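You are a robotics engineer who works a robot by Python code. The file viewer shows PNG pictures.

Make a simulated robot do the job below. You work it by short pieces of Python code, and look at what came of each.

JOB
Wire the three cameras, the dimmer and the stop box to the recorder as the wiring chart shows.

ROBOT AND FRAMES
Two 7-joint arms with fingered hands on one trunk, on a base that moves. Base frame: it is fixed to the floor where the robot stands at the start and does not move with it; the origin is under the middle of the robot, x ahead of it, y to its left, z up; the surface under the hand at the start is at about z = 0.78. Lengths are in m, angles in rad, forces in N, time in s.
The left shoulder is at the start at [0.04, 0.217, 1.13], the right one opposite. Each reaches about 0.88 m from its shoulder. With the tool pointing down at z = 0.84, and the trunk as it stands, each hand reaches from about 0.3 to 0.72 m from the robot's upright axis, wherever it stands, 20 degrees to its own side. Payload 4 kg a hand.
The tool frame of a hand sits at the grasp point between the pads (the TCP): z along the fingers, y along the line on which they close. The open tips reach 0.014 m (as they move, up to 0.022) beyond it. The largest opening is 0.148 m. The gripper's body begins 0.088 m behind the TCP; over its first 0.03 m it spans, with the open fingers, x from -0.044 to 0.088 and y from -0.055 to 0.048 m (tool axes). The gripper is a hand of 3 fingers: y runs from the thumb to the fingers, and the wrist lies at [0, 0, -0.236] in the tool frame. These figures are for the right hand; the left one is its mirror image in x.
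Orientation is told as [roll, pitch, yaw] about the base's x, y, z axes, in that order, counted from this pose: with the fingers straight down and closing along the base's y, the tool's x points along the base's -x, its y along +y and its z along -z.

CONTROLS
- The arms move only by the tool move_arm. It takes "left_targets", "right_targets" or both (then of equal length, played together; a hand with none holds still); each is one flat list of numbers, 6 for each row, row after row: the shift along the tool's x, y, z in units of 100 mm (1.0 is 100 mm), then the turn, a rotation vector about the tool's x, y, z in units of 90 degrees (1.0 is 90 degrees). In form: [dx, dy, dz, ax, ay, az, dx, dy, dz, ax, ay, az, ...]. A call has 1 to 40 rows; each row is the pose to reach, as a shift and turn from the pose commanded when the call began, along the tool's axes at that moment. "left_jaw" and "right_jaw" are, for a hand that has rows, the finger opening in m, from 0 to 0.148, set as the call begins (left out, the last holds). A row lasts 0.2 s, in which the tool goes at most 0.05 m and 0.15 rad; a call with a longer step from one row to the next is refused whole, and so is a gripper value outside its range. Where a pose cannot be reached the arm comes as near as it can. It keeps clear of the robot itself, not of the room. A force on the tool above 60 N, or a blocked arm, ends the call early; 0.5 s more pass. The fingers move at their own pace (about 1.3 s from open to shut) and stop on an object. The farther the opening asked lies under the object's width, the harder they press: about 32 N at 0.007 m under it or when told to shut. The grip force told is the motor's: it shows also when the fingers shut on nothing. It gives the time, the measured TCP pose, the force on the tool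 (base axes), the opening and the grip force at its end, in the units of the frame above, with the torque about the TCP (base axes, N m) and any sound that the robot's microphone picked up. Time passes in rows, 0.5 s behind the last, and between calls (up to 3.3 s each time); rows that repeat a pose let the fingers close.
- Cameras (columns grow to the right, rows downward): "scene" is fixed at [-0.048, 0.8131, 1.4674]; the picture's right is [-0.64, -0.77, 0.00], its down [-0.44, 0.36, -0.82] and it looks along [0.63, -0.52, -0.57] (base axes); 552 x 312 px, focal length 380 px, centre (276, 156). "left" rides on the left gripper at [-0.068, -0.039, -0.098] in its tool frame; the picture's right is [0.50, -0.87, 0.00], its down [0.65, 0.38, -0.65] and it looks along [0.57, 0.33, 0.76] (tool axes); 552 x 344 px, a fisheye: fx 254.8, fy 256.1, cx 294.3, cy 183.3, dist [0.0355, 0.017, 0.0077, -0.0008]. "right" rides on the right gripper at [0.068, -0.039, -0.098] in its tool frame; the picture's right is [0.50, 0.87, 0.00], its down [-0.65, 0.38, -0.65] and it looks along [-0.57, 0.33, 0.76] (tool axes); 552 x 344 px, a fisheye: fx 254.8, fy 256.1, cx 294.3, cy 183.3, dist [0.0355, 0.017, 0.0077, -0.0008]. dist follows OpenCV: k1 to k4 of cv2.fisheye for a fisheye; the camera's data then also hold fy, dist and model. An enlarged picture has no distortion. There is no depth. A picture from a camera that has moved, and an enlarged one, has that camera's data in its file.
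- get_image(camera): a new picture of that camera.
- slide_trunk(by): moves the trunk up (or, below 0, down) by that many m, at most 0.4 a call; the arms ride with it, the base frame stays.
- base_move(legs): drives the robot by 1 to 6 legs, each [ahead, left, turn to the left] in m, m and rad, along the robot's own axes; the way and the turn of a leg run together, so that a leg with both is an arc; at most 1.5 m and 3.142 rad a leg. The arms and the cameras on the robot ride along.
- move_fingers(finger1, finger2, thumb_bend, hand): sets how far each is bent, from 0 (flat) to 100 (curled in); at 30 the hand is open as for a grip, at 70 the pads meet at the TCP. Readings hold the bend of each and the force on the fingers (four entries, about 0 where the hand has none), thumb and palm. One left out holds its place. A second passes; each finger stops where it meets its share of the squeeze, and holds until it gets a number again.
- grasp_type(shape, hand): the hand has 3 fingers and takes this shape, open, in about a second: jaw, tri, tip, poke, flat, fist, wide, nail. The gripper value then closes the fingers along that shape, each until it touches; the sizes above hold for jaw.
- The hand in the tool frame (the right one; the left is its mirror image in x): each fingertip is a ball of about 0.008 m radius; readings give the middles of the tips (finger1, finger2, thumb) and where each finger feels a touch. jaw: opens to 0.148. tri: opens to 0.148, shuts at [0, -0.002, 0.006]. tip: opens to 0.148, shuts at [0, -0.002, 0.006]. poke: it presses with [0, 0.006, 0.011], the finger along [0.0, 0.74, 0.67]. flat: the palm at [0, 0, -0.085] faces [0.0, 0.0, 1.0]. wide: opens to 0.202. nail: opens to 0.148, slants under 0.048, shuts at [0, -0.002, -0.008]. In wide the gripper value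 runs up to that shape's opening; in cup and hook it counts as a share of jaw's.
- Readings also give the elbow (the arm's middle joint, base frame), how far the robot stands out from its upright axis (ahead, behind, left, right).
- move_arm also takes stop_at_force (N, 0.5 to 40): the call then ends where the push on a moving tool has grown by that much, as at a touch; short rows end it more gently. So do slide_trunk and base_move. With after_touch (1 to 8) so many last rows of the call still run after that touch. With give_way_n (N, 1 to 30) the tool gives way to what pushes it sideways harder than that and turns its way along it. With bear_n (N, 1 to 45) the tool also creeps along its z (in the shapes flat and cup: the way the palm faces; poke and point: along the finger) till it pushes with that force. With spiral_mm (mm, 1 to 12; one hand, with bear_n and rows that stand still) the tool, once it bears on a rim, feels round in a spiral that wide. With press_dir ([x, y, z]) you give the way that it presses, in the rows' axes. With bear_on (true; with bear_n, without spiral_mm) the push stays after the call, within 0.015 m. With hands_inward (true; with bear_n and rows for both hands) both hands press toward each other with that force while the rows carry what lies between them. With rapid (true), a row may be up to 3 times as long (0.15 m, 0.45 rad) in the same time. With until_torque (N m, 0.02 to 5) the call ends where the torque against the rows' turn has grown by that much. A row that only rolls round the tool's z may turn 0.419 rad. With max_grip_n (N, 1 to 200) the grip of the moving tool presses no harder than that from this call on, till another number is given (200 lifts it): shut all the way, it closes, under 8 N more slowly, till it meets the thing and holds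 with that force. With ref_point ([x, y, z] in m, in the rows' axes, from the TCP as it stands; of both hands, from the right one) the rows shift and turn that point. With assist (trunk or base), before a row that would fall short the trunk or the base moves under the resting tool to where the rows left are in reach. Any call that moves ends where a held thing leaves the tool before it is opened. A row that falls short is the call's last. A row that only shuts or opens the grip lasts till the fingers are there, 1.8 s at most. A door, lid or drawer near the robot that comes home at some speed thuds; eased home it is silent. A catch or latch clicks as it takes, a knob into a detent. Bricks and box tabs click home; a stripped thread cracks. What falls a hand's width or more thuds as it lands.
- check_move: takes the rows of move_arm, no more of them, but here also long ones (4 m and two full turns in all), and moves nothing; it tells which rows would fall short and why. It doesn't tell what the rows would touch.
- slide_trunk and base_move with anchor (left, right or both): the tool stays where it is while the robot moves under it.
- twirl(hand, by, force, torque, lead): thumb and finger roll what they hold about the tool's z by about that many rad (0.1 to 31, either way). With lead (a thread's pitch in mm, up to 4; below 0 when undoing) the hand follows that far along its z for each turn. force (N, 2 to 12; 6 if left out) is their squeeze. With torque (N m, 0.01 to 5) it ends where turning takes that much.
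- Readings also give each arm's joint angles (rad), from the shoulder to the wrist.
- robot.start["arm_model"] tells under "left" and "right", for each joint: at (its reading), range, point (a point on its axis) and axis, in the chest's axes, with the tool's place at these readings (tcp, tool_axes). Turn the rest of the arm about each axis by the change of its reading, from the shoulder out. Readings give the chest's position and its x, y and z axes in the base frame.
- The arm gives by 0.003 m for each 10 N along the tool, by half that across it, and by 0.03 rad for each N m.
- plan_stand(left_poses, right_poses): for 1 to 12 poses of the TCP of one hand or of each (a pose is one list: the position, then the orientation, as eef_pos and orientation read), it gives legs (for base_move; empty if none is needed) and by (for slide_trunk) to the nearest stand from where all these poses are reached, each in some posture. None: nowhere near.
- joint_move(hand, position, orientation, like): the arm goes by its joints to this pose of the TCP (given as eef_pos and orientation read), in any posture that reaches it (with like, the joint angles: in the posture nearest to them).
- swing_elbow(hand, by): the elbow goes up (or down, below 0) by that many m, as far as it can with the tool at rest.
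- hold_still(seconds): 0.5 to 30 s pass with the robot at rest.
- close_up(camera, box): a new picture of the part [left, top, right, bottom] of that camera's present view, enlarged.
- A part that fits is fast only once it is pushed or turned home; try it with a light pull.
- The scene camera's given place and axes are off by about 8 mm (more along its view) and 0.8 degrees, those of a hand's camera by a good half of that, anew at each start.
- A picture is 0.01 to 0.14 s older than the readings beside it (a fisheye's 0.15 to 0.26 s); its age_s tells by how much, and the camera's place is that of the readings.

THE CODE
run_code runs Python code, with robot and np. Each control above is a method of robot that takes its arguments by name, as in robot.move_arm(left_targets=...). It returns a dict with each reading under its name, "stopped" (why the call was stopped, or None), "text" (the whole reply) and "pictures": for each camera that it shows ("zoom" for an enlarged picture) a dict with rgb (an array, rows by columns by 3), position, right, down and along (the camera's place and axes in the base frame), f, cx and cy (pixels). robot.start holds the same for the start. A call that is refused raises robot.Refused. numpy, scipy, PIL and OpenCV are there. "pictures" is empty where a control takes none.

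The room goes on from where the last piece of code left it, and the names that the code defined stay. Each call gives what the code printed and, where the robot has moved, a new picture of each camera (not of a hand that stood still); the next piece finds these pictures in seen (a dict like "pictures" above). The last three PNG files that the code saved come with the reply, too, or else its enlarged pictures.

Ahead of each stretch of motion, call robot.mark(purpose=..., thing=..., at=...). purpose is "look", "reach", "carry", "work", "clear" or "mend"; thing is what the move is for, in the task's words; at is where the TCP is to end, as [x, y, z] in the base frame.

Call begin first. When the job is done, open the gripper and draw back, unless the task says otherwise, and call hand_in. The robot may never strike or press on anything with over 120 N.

Request:
begin()

```text
The code runs in /workdir/runs/start0.
clock: 0.0
left_eef_pos: [0.3092, 0.4216, 1.0969]
left_orientation: [-0.002, 0.0, 0.003]
left_contact_force: [0.2, 0.6, 0.1]
left_torque: [-0.02, -0.01, 0.03]
left_grip_width: 0.148
left_gripper_force: 0.1
left_shape: jaw
left_bend: [30.0, 30.0, 30.0]
left_finger forces: [0.0, 0.0, 0.0, 0.0, 0.1, 0.1]
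left_fingertips: [[-0.0708, 0.0417, 0.0069], [0.0712, 0.0411, 0.0058], [-0.0006, -0.0826, 0.0056]]
left_joint angles: [0.127, 2.145, 0.113, 2.054, -1.529, 1.829, -1.682]
left_elbow: [0.045, 0.5217, 1.3331]
right_eef_pos: [0.453, -0.0038, 1.0631]
right_orientation: [0.001, 0.0, -0.002]
right_contact_force: [0.3, 1.1, -0.5]
right_torque: [0.01, -0.05, -0.03]
right_grip_width: 0.1477
right_gripper_force: 0.1
right_shape: jaw
right_bend: [30.0, 30.0, 30.0]
right_finger forces: [0.1, 0.0, 0.0, 0.0, 0.0, 0.0]
right_fingertips: [[0.0707, 0.0413, 0.0065], [-0.0711, 0.0403, 0.0065], [-0.0001, -0.0819, 0.0061]]
right_joint angles: [1.909, 0.239, -1.492, 1.628, -1.951, 2.105, 2.278]
right_elbow: [0.3816, -0.2727, 1.2514]
trunk travel left (down, up): [-0.3, 0.206]
robot x, y, heading: [-0.0004, -0.0024, -0.001]
stands out: [0.535, 0.276, 0.604, 0.331]
chest position: [0.0043, 0.0018, 1.1286]
chest axes: [[1.0, 0.0, -0.0035], [0.0, 1.0, -0.0017], [0.0035, 0.0017, 1.0]]
at 0 s; pictures: scene, right, left
```

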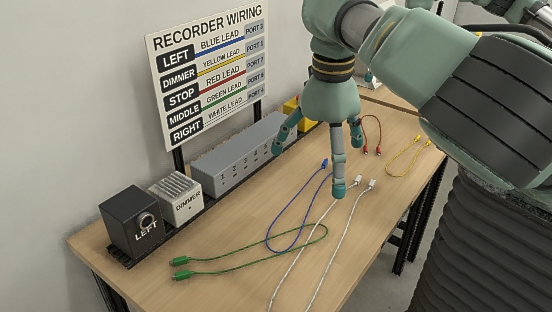

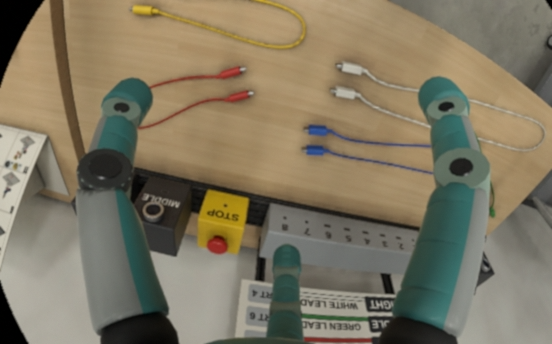

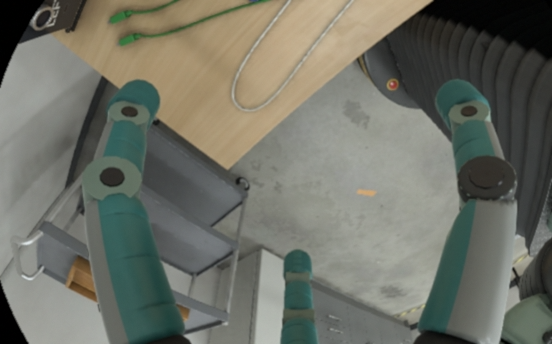

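```python
import json
print({k:(v if k not in('pictures',) else None) for k,v in robot.start.items() if k not in ('text',)}.keys())
for k,p in robot.start['pictures'].items():
    print(k,{a:b for a,b in p.items() if a!='rgb'})
print(robot.start['arm_model'])
r=robot.close_up(camera='scene',box=[130,0,290,160])
print(r.keys()); print(r['text'])
z=r['pictures']['zoom']; print(z['rgb'].shape,{a:b for a,b in z.items() if a!='rgb'})
r=robot.close_up(camera='scene',box=[90,130,250,280])
r=robot.close_up(camera='scene',box=[190,80,350,210])
```

```text
dict_keys(['stopped', 'clock', 'left_eef_pos', 'left_orientation', 'left_contact_force', 'left_torque', 'left_grip_width', 'left_gripper_force', 'left_shape', 'left_bend', 'left_finger forces', 'left_fingertips', 'left_joint angles', 'left_elbow', 'right_eef_pos', 'right_orientation', 'right_contact_force', 'right_torque', 'right_grip_width', 'right_gripper_force', 'right_shape', 'right_bend', 'right_finger forces', 'right_fingertips', 'right_joint angles', 'right_elbow', 'trunk travel left (down, up)', 'robot x, y, heading', 'stands out', 'chest position', 'chest axes', 'pictures', 'arm_model'])
scene {'position': array([-0.048 ,  0.8131,  1.4674]), 'right': array([-0.6353, -0.7723,  0.    ]), 'down': array([-0.4425,  0.364 , -0.8196]), 'along': array([ 0.6329, -0.5207, -0.573 ]), 'f': 380.2, 'cx': 276.0, 'cy': 156.0, 'age_s': 0.044}
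right {'position': array([ 0.3856, -0.0444,  1.1581]), 'right': array([-0.4963,  0.8681,  0.0013]), 'down': array([0.6585, 0.3754, 0.6523]), 'along': array([ 0.5658,  0.3246, -0.758 ]), 'f': 254.8, 'cx': 294.3, 'cy': 183.3, 'fy': 256.1, 'dist': array([ 0.0355,  0.017 ,  0.0077, -0.0008]), 'model': 'fisheye', 'age_s': 0.19}
left {'position': array([0.377 , 0.3824, 1.1926]), 'right': array([-0.4973, -0.8676,  0.0018]), 'down': array([-0.6562,  0.3774,  0.6534]), 'along': array([-0.5675,  0.3238, -0.757 ]), 'f': 254.8, 'cx': 294.3, 'cy': 183.3, 'fy': 256.1, 'dist': array([ 0.0355,  0.017 ,  0.0077, -0.0008]), 'model': 'fisheye', 'age_s': 0.239}
{'left': {'at': [0.12671, 2.14466, 0.11257, 2.05408, -1.52961, 1.82858, -1.68232], 'range': [[-1.15192, 2.96706], [-0.40143, 2.56563], [-2.56563, 2.56563], [0.03491, 2.51327], [-2.86234, 2.86234], [-2.86234, 2.86234], [-3.00197, 3.00197]], 'point': [[0.036, 0.1445, 0.0012], [0.036, 0.2147, 0.0013], [0.0283, 0.3066, 0.0604], [0.0395, 0.5192, 0.2051], [0.1307, 0.5012, 0.2178], [0.2997, 0.4173, 0.2077], [0.3, 0.4174, 0.1527]], 'axis': [[0.0, -1.0, -0.0017], [0.9915, -0.0002, 0.1299], [0.0705, -0.8389, -0.5397], [0.2198, 0.5408, -0.8119], [-0.8943, 0.4442, 0.0537], [-0.1023, 0.8595, 0.5008], [-0.0067, -0.0015, 1.0]], 'slides': [False, False, False, False, False, False, False], 'tcp': [0.3013, 0.4177, -0.028], 'tool_axes': [[-1.0, -0.0029, -0.0067], [-0.0029, 1.0, 0.0015], [0.0067, 0.0015, -1.0]]}, 'right': {'at': [1.90991, 0.23894, -1.49278, 1.62787, -1.9511, 2.10452, 2.27853], 'range': [[-1.15192, 2.96706], [-0.40143, 2.56563], [-2.56563, 2.56563], [0.03491, 2.51327], [-2.86234, 2.86234], [-2.86234, 2.86234], [-3.00197, 3.00197]], 'point': [[0.036, -0.1483, 0.0007], [0.036, -0.2185, 0.0006], [0.1363, -0.2445, 0.0363], [0.3761, -0.276, 0.1243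], [0.4167, -0.1943, 0.1464], [0.4438, -0.0091, 0.172], [0.4441, -0.0089, 0.117]], 'axis': [[0.0, -1.0, -0.0017], [0.336, 0.0016, -0.9418], [0.9151, -0.2372, 0.3261], [-0.3524, -0.0772, 0.9327], [0.1436, 0.9803, 0.1354], [-0.5585, 0.6612, -0.5009], [0.0053, 0.0035, -1.0]], 'slides': [False, False, False, False, False, False, False], 'tcp': [0.4451, -0.0083, -0.0637], 'tool_axes': [[-1.0, 0.0026, -0.0053], [0.0026, 1.0, 0.0035], [0.0053, 0.0035, -1.0]]}}
dict_keys(['stopped', 'text', '1.95 times; it has an f, cx and cy of its own', 'pictures'])
1.95 times; it has an f, cx and cy of its own
(312, 552, 3) {'position': array([-0.048 ,  0.8131,  1.4674]), 'right': array([-0.6353, -0.7723,  0.    ]), 'down': array([-0.4425,  0.364 , -0.8196]), 'along': array([ 0.6329, -0.5207, -0.573 ]), 'f': 741.4, 'cx': 404.7, 'cy': 304.2, 'age_s': 0.044}
at 0 s; pictures: 002_zoom.png, 003_zoom.png, 004_zoom.png
```

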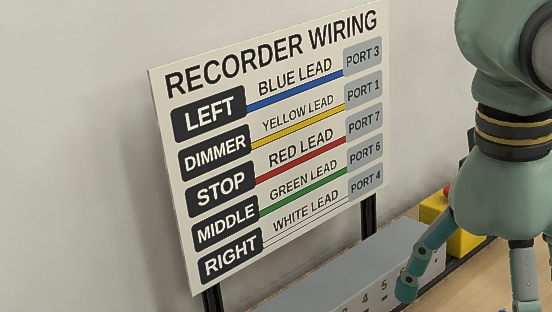

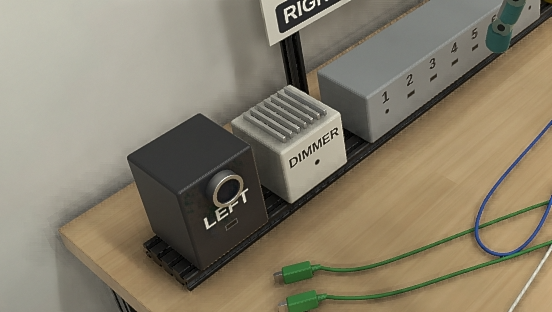

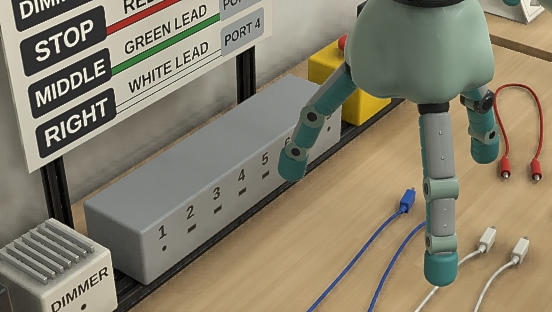

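```python
import numpy as np, cv2
from PIL import Image
from scipy.spatial.transform import Rotation as Rot
np.set_printoptions(precision=4,suppress=True,linewidth=150)
def ray(p,u,v):
    if p.get('model')=='fisheye':
        K=np.array([[p['f'],0,p['cx']],[0,p['fy'],p['cy']],[0,0,1]])
        x=(u-p['cx'])/p['f']; y=(v-p['cy'])/p['fy']; rd=np.hypot(x,y); th=rd; k=p['dist']
        for _ in range(20):
            th=rd/(1+k[0]*th**2+k[1]*th**4+k[2]*th**6+k[3]*th**8)
        s=np.sin(th)/max(rd,1e-9)
        d=np.array([x*s,y*s,np.cos(th)])
    else:
        d=np.array([(u-p['cx'])/p['f'],(v-p['cy'])/p.get('fy',p['f']),1.])
    d=d[0]*np.array(p['right'])+d[1]*np.array(p['down'])+d[2]*np.array(p['along'])
    return np.array(p['position']),d/np.linalg.norm(d)
def onz(p,u,v,z):
    o,d=ray(p,u,v); return o+d*(z-o[2])/d[2]
def proj(p,X):
    X=np.atleast_2d(X)-np.array(p['position'])
    c=np.stack([X@np.array(p['right']),X@np.array(p['down']),X@np.array(p['along'])],-1)
    if p.get('model')=='fisheye':
        r=np.hypot(c[:,0],c[:,1]); th=np.arctan2(r,c[:,2]); k=p['dist']
        rd=th*(1+k[0]*th**2+k[1]*th**4+k[2]*th**6+k[3]*th**8)
        return np.stack([p['cx']+p['f']*rd*c[:,0]/r,p['cy']+p['fy']*rd*c[:,1]/r],-1)
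    return np.stack([p['cx']+p['f']*c[:,0]/c[:,2],p['cy']+p.get('fy',p['f'])*c[:,1]/c[:,2]],-1)
def tri(obs):
    A=np.zeros((3,3));b=np.zeros(3);L=[]
    for p,u,v in obs:
        o,d=ray(p,u,v);M=np.eye(3)-np.outer(d,d);A+=M;b+=M@o;L.append((o,M))
    X=np.linalg.solve(A,b)
    return X,[float(np.linalg.norm(M@(X-o))) for o,M in L]
Z={}
def zoom(name,cam,box,save=True,scale=1):
    r=robot.close_up(camera=cam,box=[float(b) for b in box]); z=r['pictures']['zoom']; Z[name]=z
    if save:
        im=Image.fromarray(z['rgb'])
        if scale!=1: im=im.resize((int(im.width*scale),int(im.height*scale)),Image.LANCZOS)
        im.save(name+'.png')
    return z
S0=robot.start['pictures']
z=zoom('a','scene',[200,15,292,105],scale=2)
z=zoom('b','right',[250,180,440,290],scale=2)
print({a:b for a,b in z.items() if a!='rgb'})
z=zoom('c','right',[110,160,290,270],scale=2)
```

```text
{'position': array([ 0.3856, -0.0444,  1.1581]), 'right': array([-0.4963,  0.8681,  0.0013]), 'down': array([0.6585, 0.3754, 0.6523]), 'along': array([ 0.5658,  0.3246, -0.758 ]), 'f': 645.3, 'cx': 119.3, 'cy': 122.9, 'age_s': 0.19}
at 0 s; pictures: a.png, b.png, c.png
```

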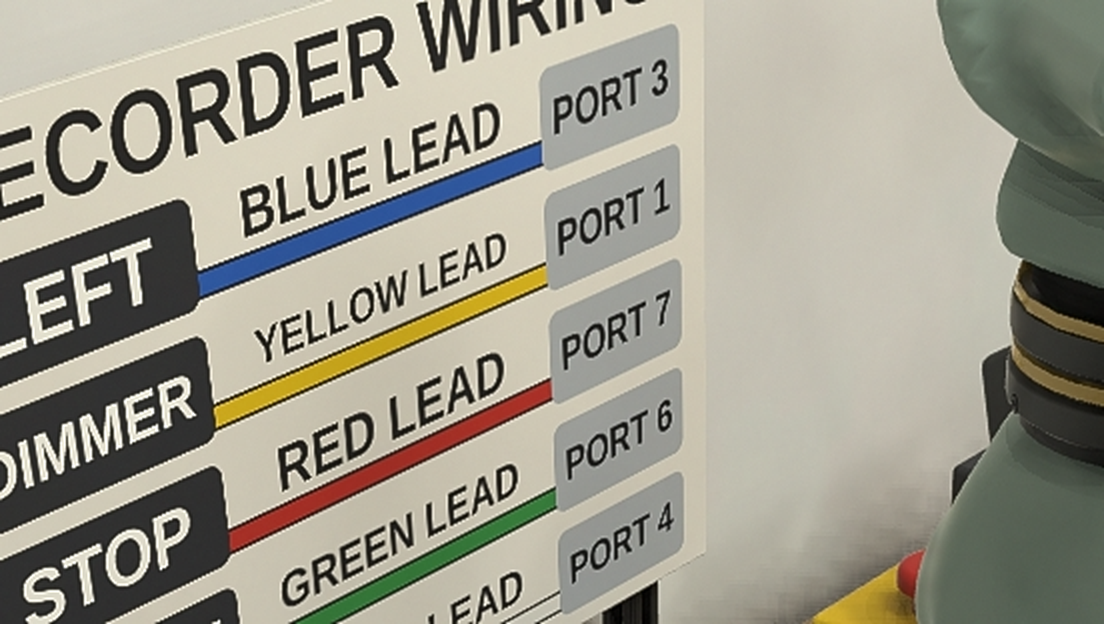

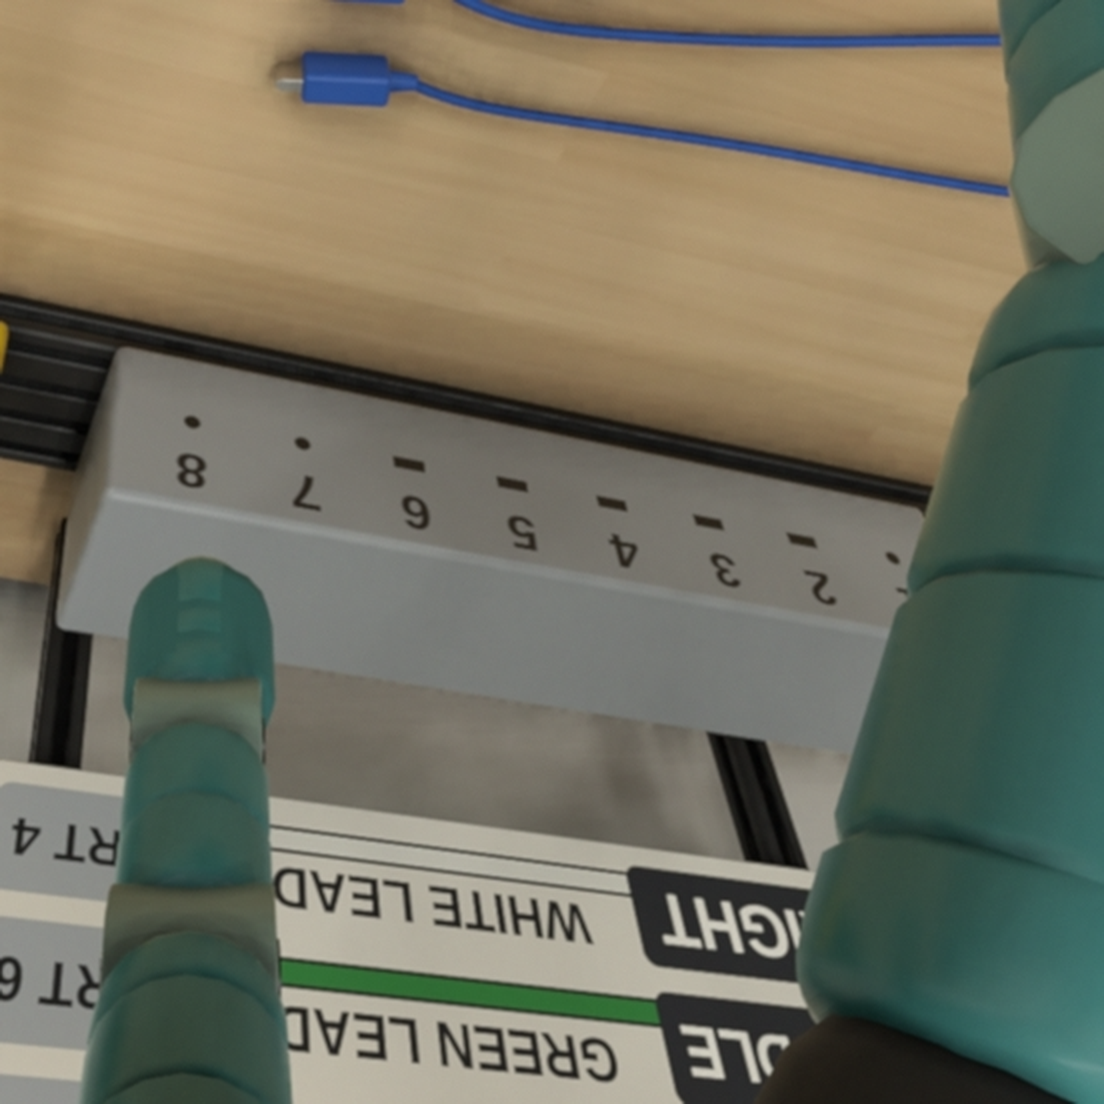

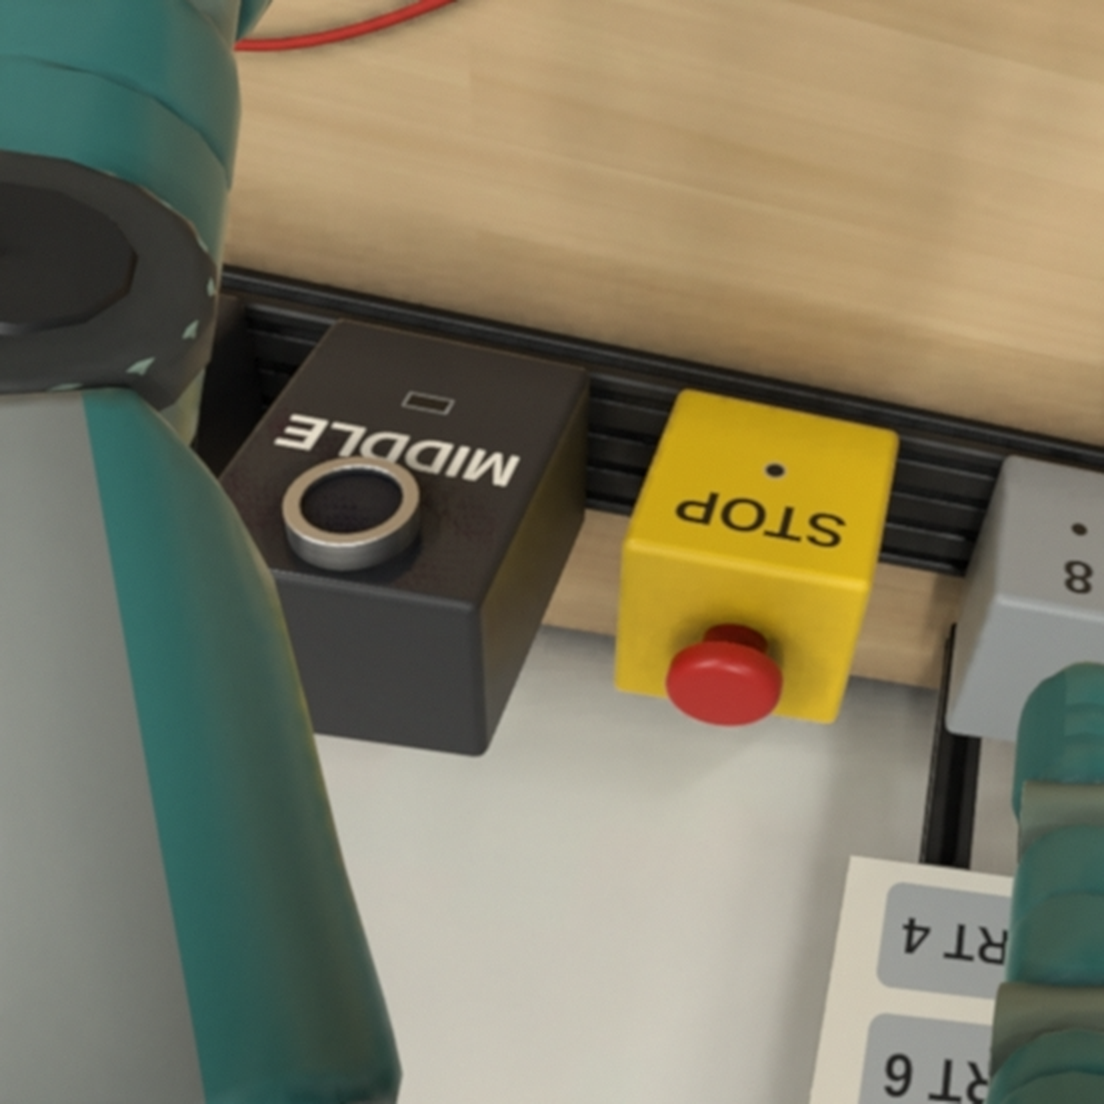

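```python
z=zoom('a','right',[290,50,390,165],scale=2)
z=zoom('b','right',[200,50,270,115],scale=2)
z=zoom('c','left',[95,0,165,60],scale=2)
```

```text
at 0 s; pictures: a.png, b.png, c.png
```

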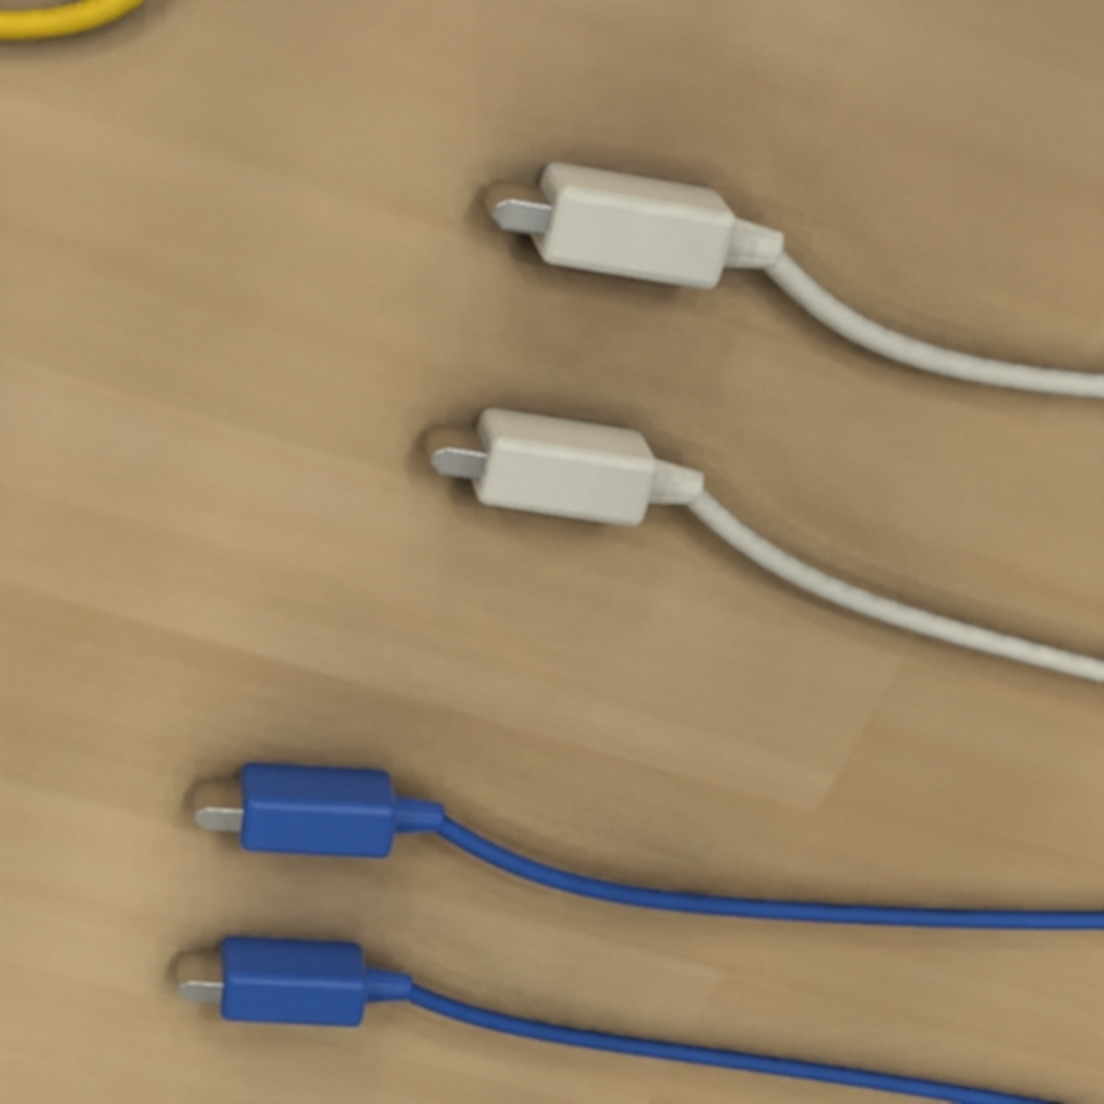

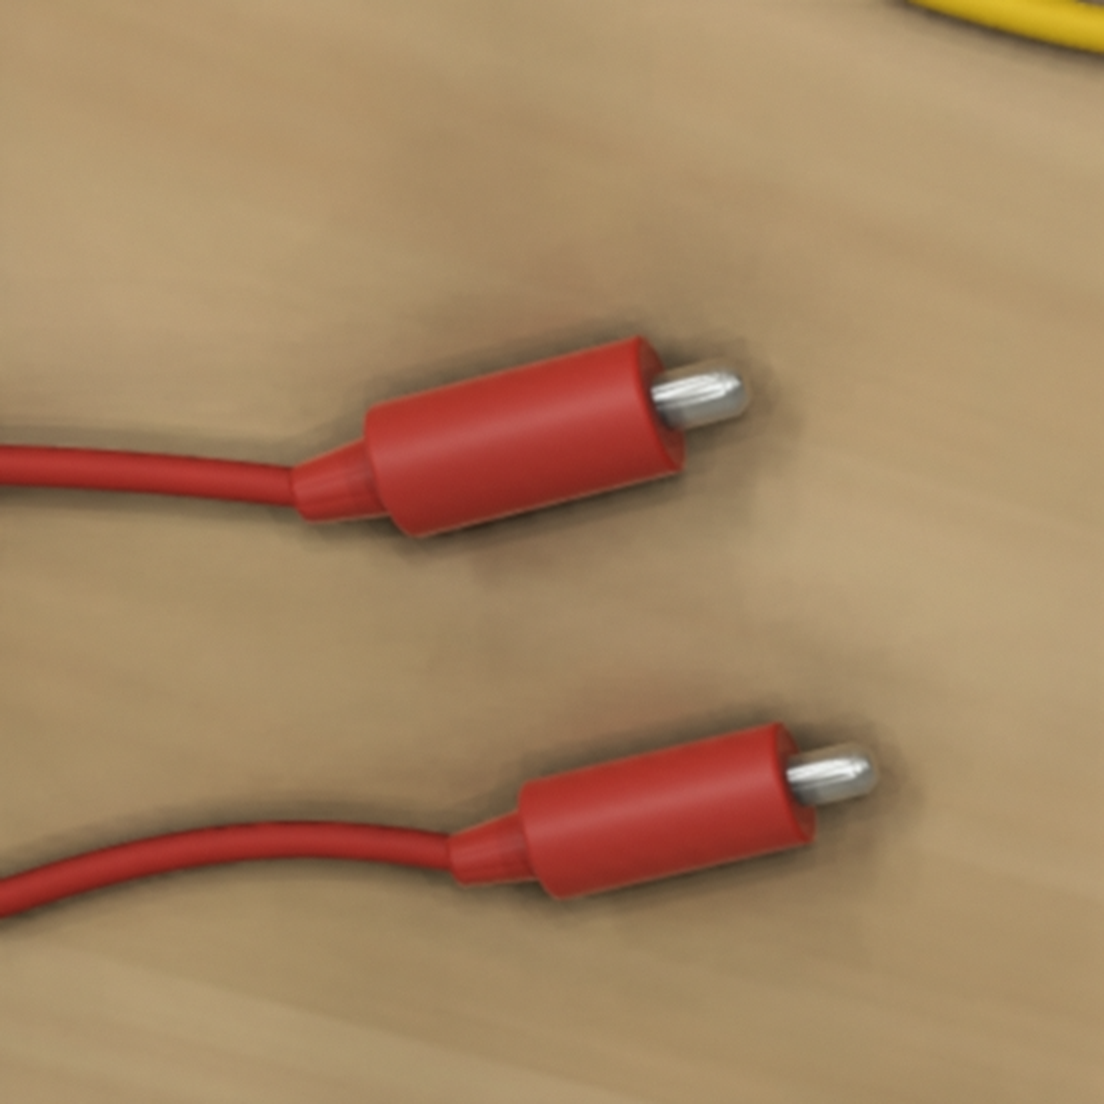

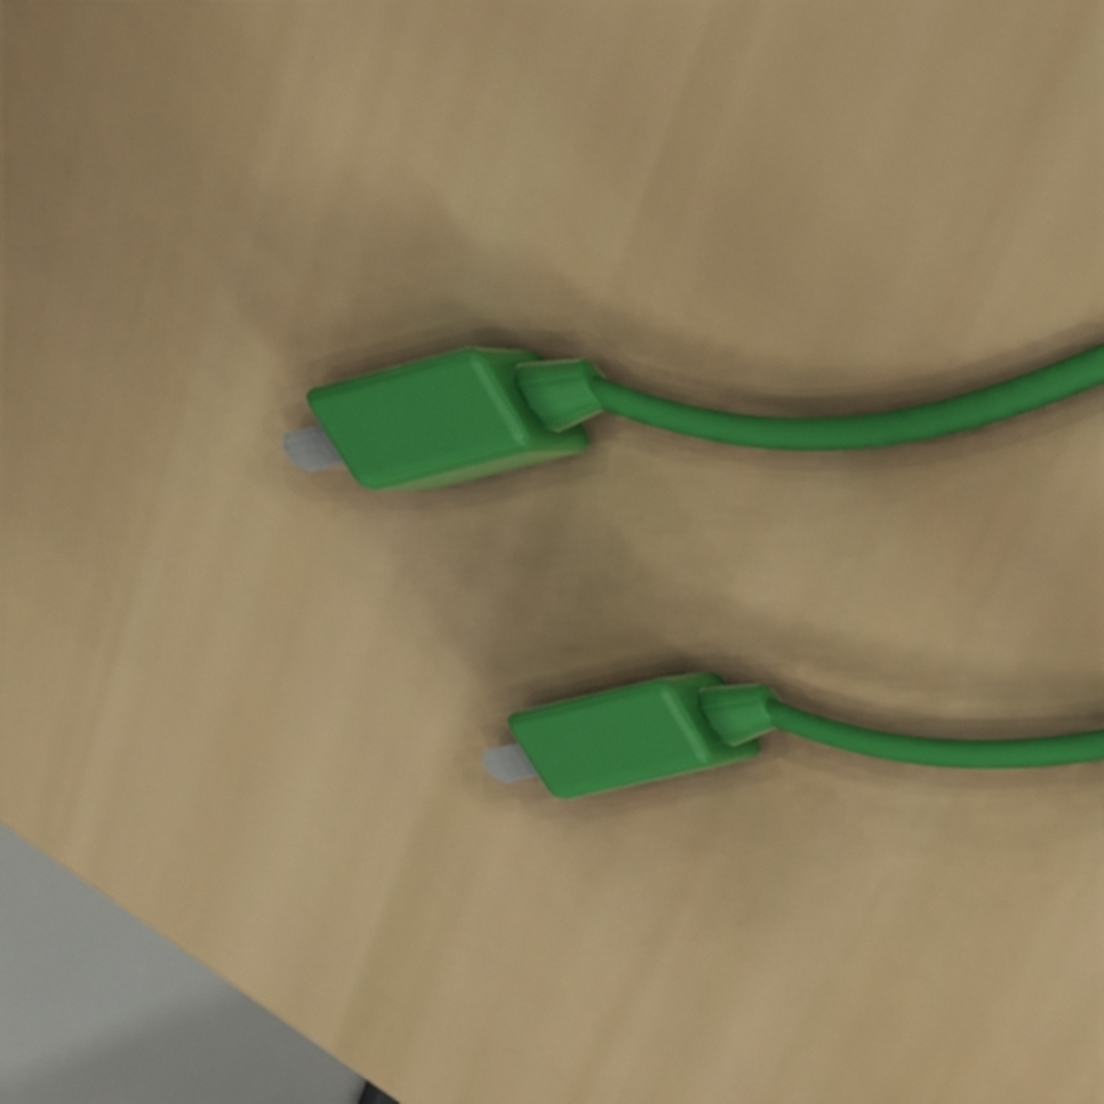

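```python
z=zoom('a','right',[297,118,337,160],scale=2); Z['blueR']=z
z=zoom('b','scene',[310,145,390,200],scale=2); Z['bwS']=z
z=zoom('c','scene',[155,245,215,290],scale=2); Z['gS']=z
for k in ['blueR','bwS','gS']: print({a:b for a,b in Z[k].items() if a!='rgb'})
```

```text
{'position': array([ 0.3856, -0.0444,  1.1581]), 'right': array([-0.4963,  0.8681,  0.0013]), 'down': array([0.6585, 0.3754, 0.6523]), 'along': array([ 0.5658,  0.3246, -0.758 ]), 'f': 2059.2, 'cx': 87.5, 'cy': 640.0, 'age_s': 0.19}
{'position': array([-0.048 ,  0.8131,  1.4674]), 'right': array([-0.6353, -0.7723,  0.    ]), 'down': array([-0.4425,  0.364 , -0.8196]), 'along': array([ 0.6329, -0.5207, -0.573 ]), 'f': 2156.8, 'cx': -143.8, 'cy': 62.4, 'age_s': 0.044}
{'position': array([-0.048 ,  0.8131,  1.4674]), 'right': array([-0.6353, -0.7723,  0.    ]), 'down': array([-0.4425,  0.364 , -0.8196]), 'along': array([ 0.6329, -0.5207, -0.573 ]), 'f': 2636.1, 'cx': 906.9, 'cy': -617.1, 'age_s': 0.044}
at 0 s; pictures: a.png, b.png, c.png
```

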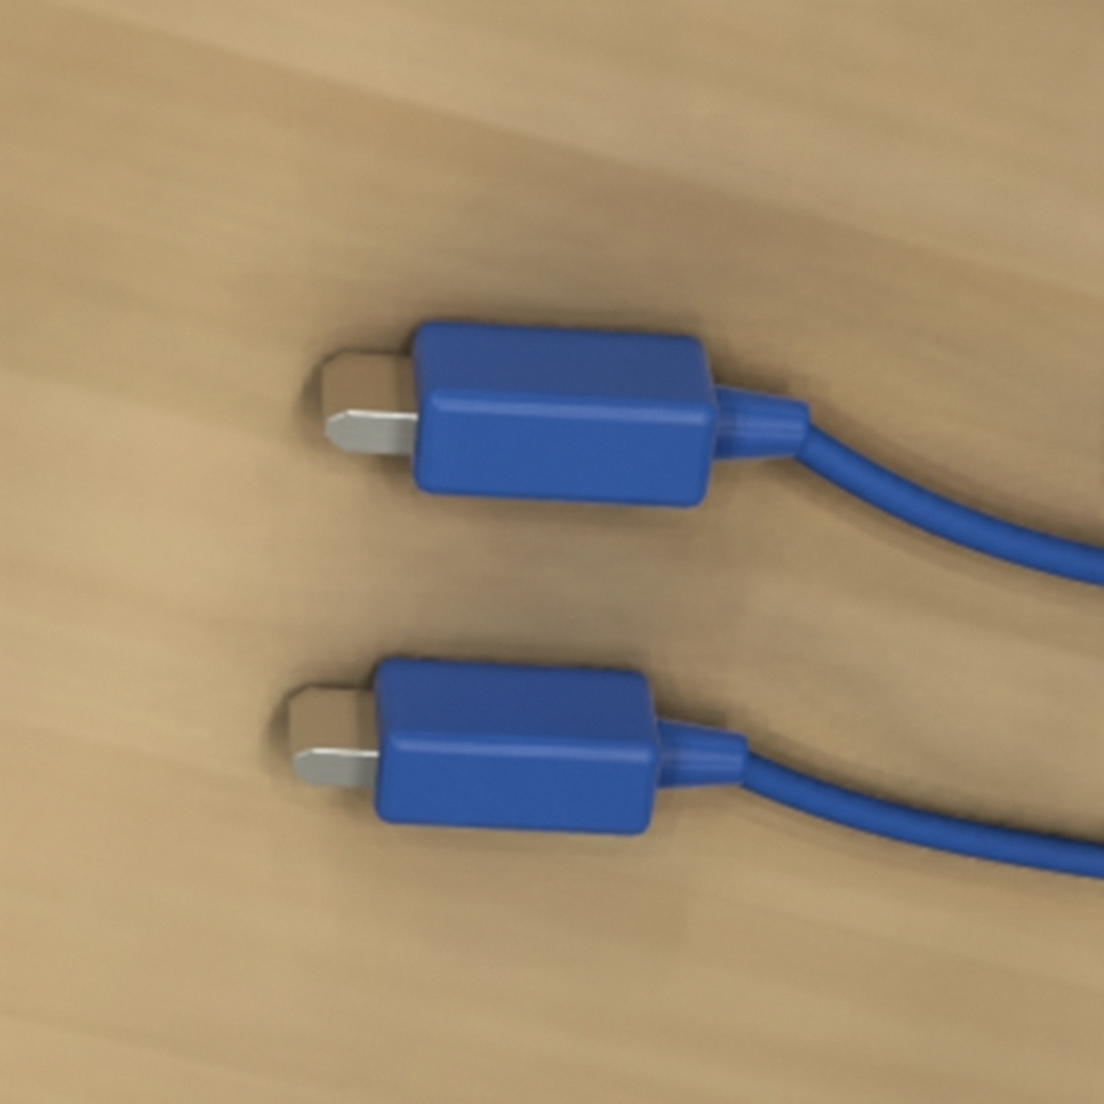

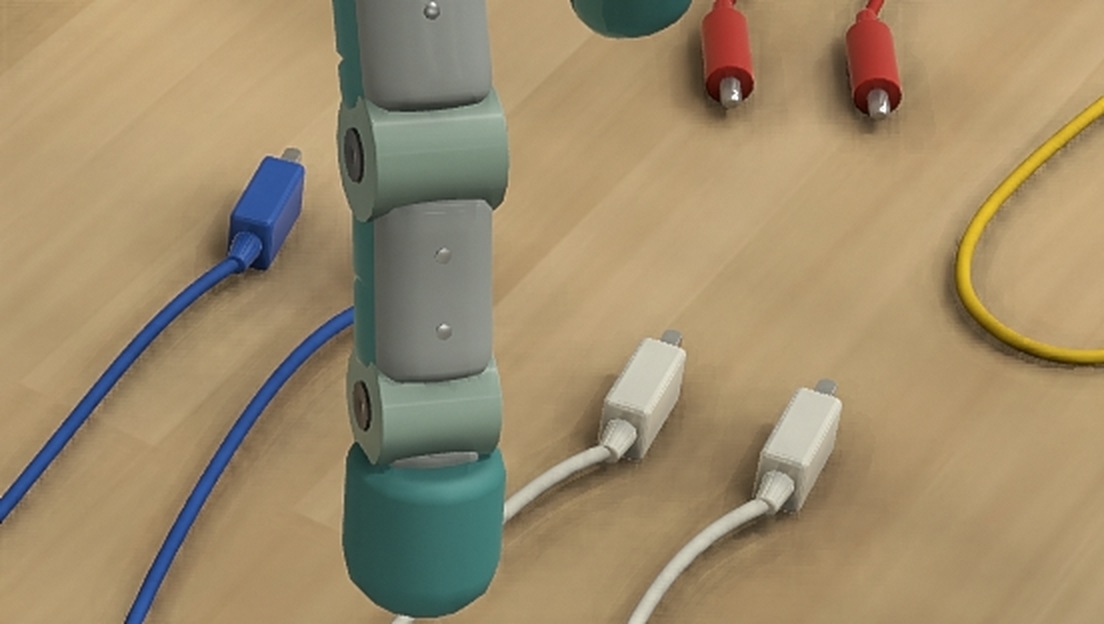

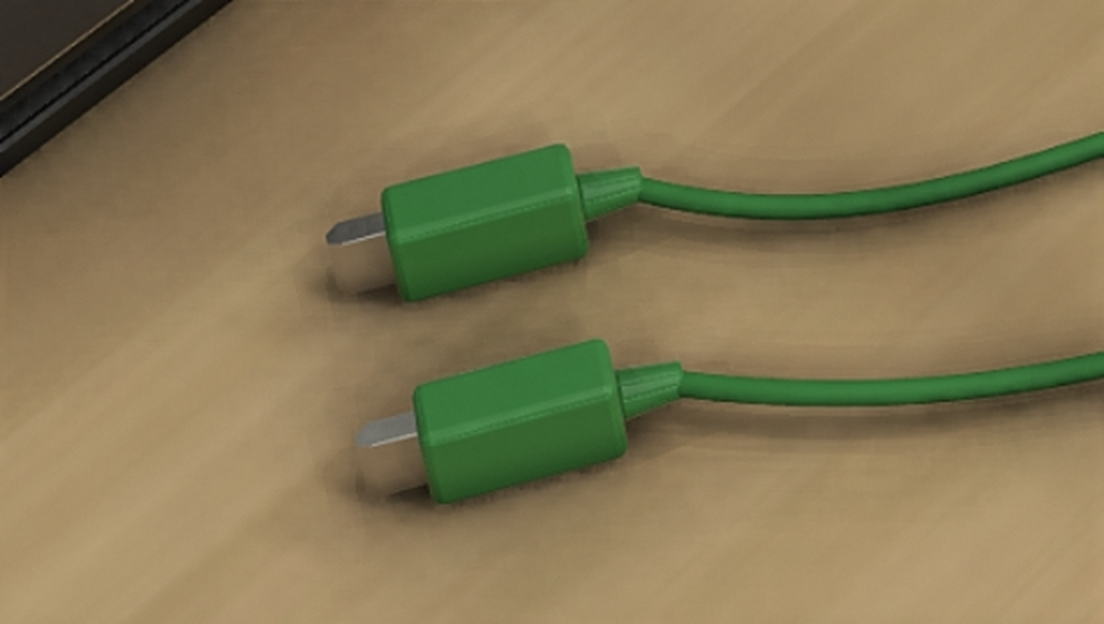

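```python
zb=Z['blueR']; zs=Z['bwS']
# far blue plug: top face corners
for n,(a,b) in {'front-far':((380,818),(268,156)),'front-near':((385,742),(304,163)),'rear-far':((648,830),(232,210)),'rear-near':((653,750),(270,222))}.items():
    print(n,tri([(zb,a[0]/2,a[1]/2),(zs,b[0]/2,b[1]/2)]))
z=zoom('a','scene',[205,150,297,200],scale=2); Z['portS']=z
z=zoom('b','scene',[125,185,215,245],scale=2); Z['leftS']=z
z=zoom('c','right',[270,205,350,245],scale=2); Z['portR']=z
```

```text
front-far (array([0.5881, 0.097 , 0.7964]), [0.0007857446430071089, 0.0007857446430071739])
front-near (array([0.5794, 0.0923, 0.7968]), [0.0008755840658593237, 0.000875584065859331])
rear-far (array([0.5757, 0.1226, 0.7967]), [0.000253979402597295, 0.00025397940259732146])
rear-near (array([0.5671, 0.1176, 0.7958]), [0.0007396763148316727, 0.0007396763148316602])
at 0 s; pictures: a.png, b.png, c.png
```

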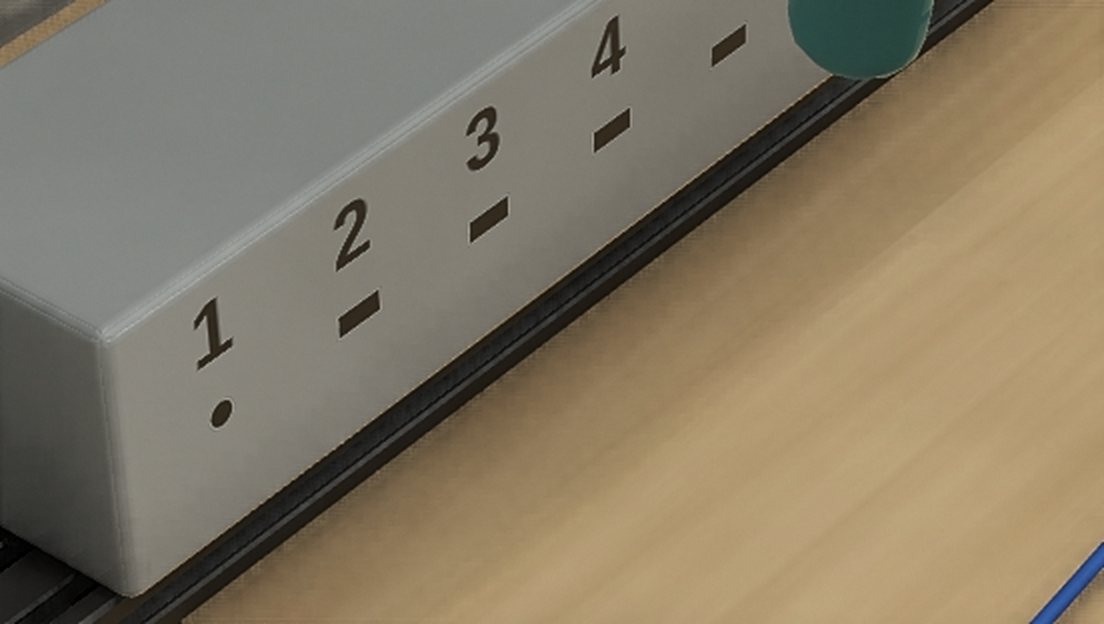

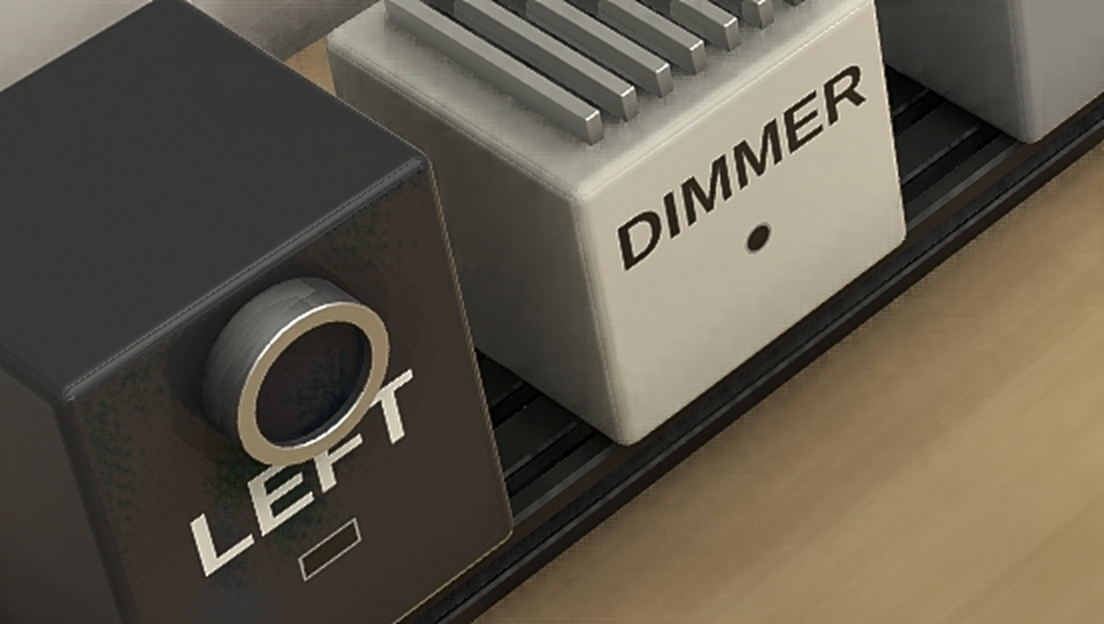

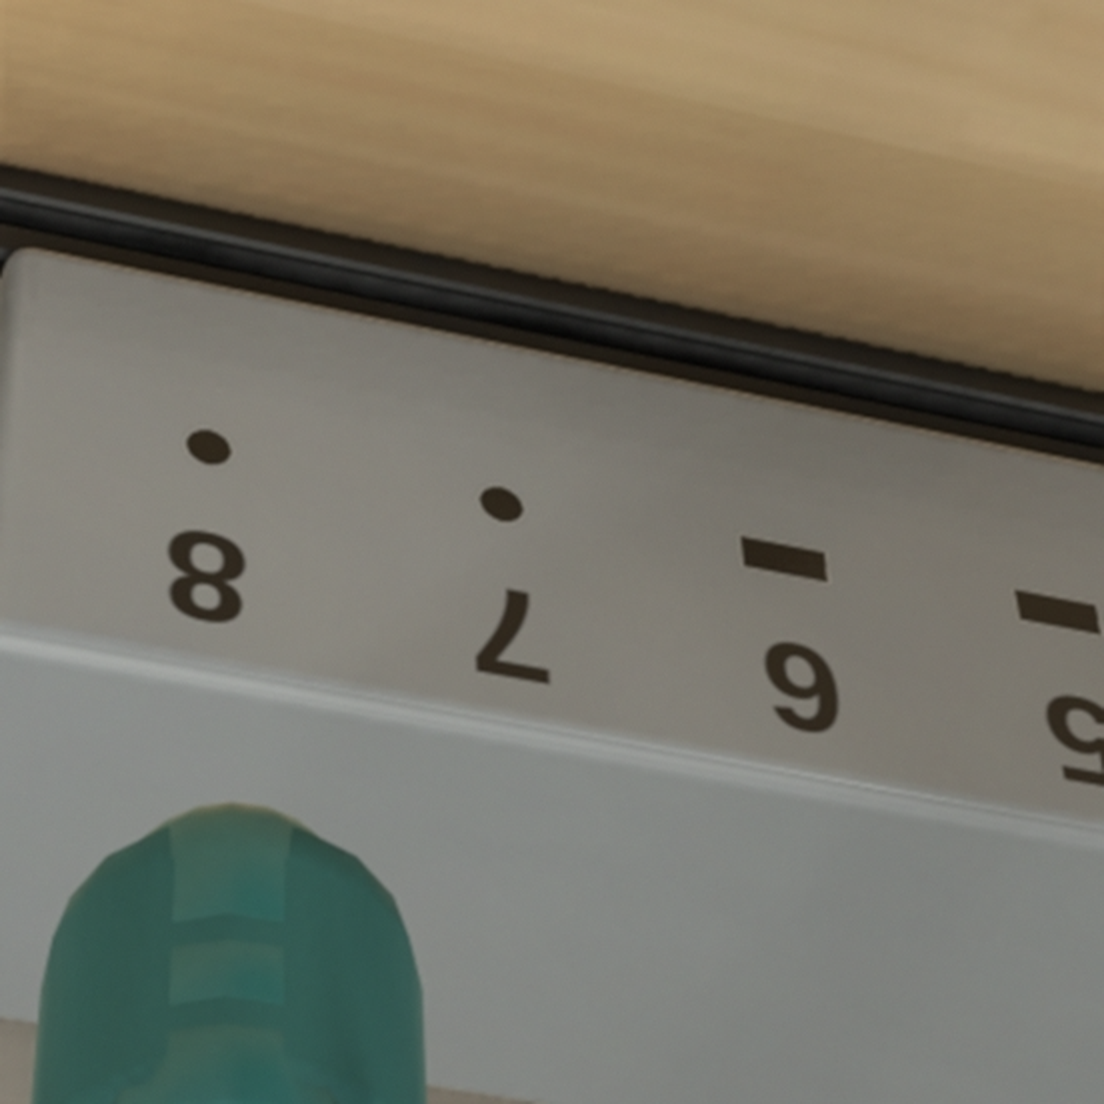

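```python
zp=Z['portS']
zr=zoom('x','right',[250,180,440,290],save=False)
obsS={1:(221,413),2:(359,313),3:(488,219),4:(611,130),5:(728,46)}
obsR={1:(893,557),2:(802,540),3:(708,522),4:(611,503),5:(512,484),6:(409,464),7:(302,443),8:(192,422)}
P={}
for k in obsS:
    X,e=tri([(zp,obsS[k][0]/2,obsS[k][1]/2),(zr,obsR[k][0]/2,obsR[k][1]/2)]);P[k]=X;print(k,X,e)
d=P[5]-P[1];print(np.linalg.norm(d)/4,np.degrees(np.arctan2(d[1],d[0])))
def ortho(p,z,x0=0.2,x1=0.95,y0=-0.7,y1=0.7,res=0.00125):
    ys=np.arange(y1,y0,-res); xs=np.arange(x1,x0,-res)
    Y,X=np.meshgrid(ys,xs)
    uv=proj(p,np.stack([X.ravel(),Y.ravel(),np.full(X.size,z)],-1)).astype(np.float32)
    im=cv2.remap(p['rgb'],uv[:,0].reshape(X.shape),uv[:,1].reshape(X.shape),cv2.INTER_CUBIC)
    for y in np.arange(np.ceil(y0*10)/10,y1,0.1):
        c=int((y1-y)/res); cv2.line(im,(c,0),(c,8),(255,0,255),1); cv2.putText(im,'%.1f'%y,(c-12,22),0,0.4,(255,0,255))
        for x in np.arange(np.ceil(x0*10)/10,x1,0.1):
            cv2.drawMarker(im,(c,int((x1-x)/res)),(255,0,255),cv2.MARKER_CROSS,5)
    for x in np.arange(np.ceil(x0*10)/10,x1,0.1):
        cv2.putText(im,'%.1f'%x,(2,int((x1-x)/res)+4),0,0.4,(255,0,255))
    return im
Image.fromarray(ortho(S0['scene'],0.785)).save('a.png')
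Image.fromarray(ortho(S0['right'],0.785)).save('b.png')
```

```text
1 [0.6446 0.423  0.8308] [0.0008024187888580746, 0.0008024187888580902]
2 [0.6543 0.3796 0.8316] [0.0006981327442725463, 0.0006981327442727516]
3 [0.6642 0.3365 0.8321] [0.000715529362890256, 0.0007155293628904265]
4 [0.6739 0.2933 0.8326] [0.0007626188145506138, 0.0007626188145506698]
5 [0.6832 0.2505 0.8334] [0.0006893109369166424, 0.000689310936916445]
0.04419331366518651 -77.38581340922235
at 0 s; pictures: a.png, b.png
```

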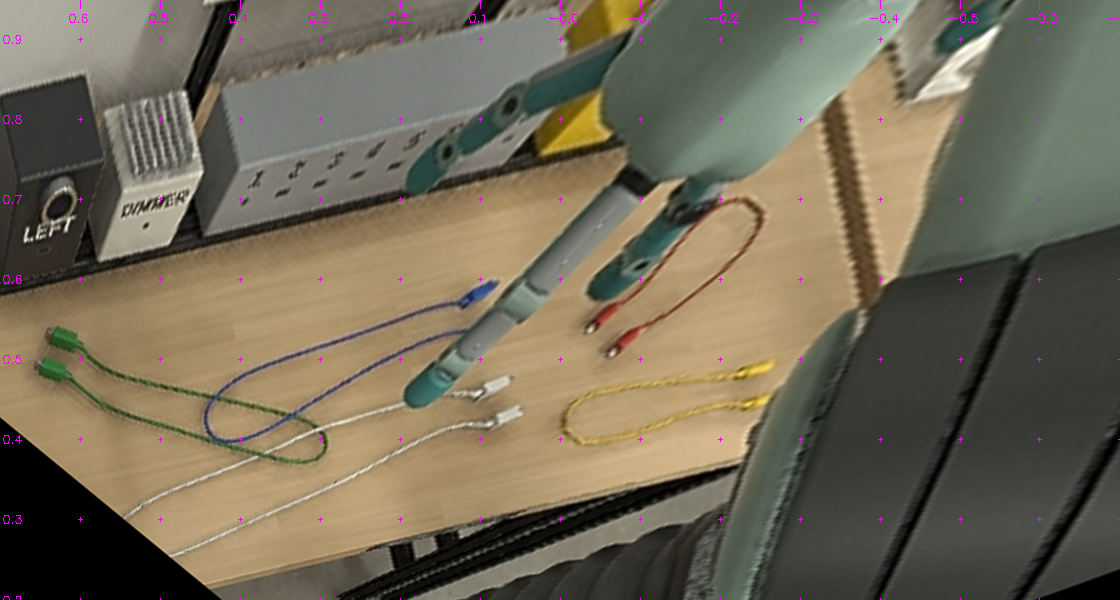

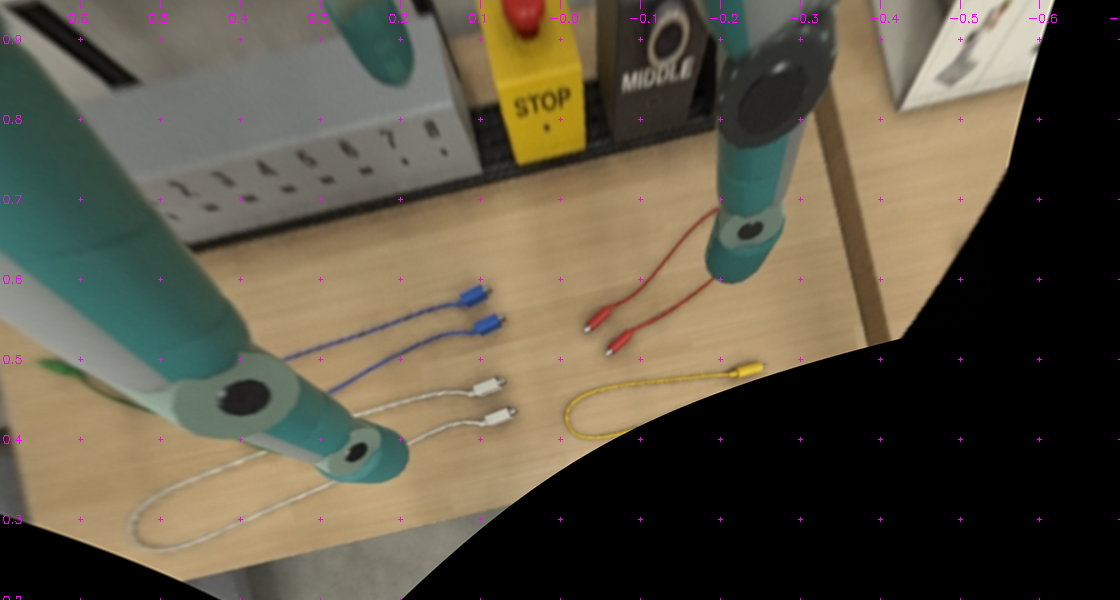

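```python
z=zoom('a','scene',[250,205,345,275],scale=2)
z=zoom('b','scene',[255,60,395,210],scale=2); Z['handS']=z
z=zoom('c','scene',[330,0,500,190],scale=2)
```

```text
at 0 s; pictures: a.png, b.png, c.png
```

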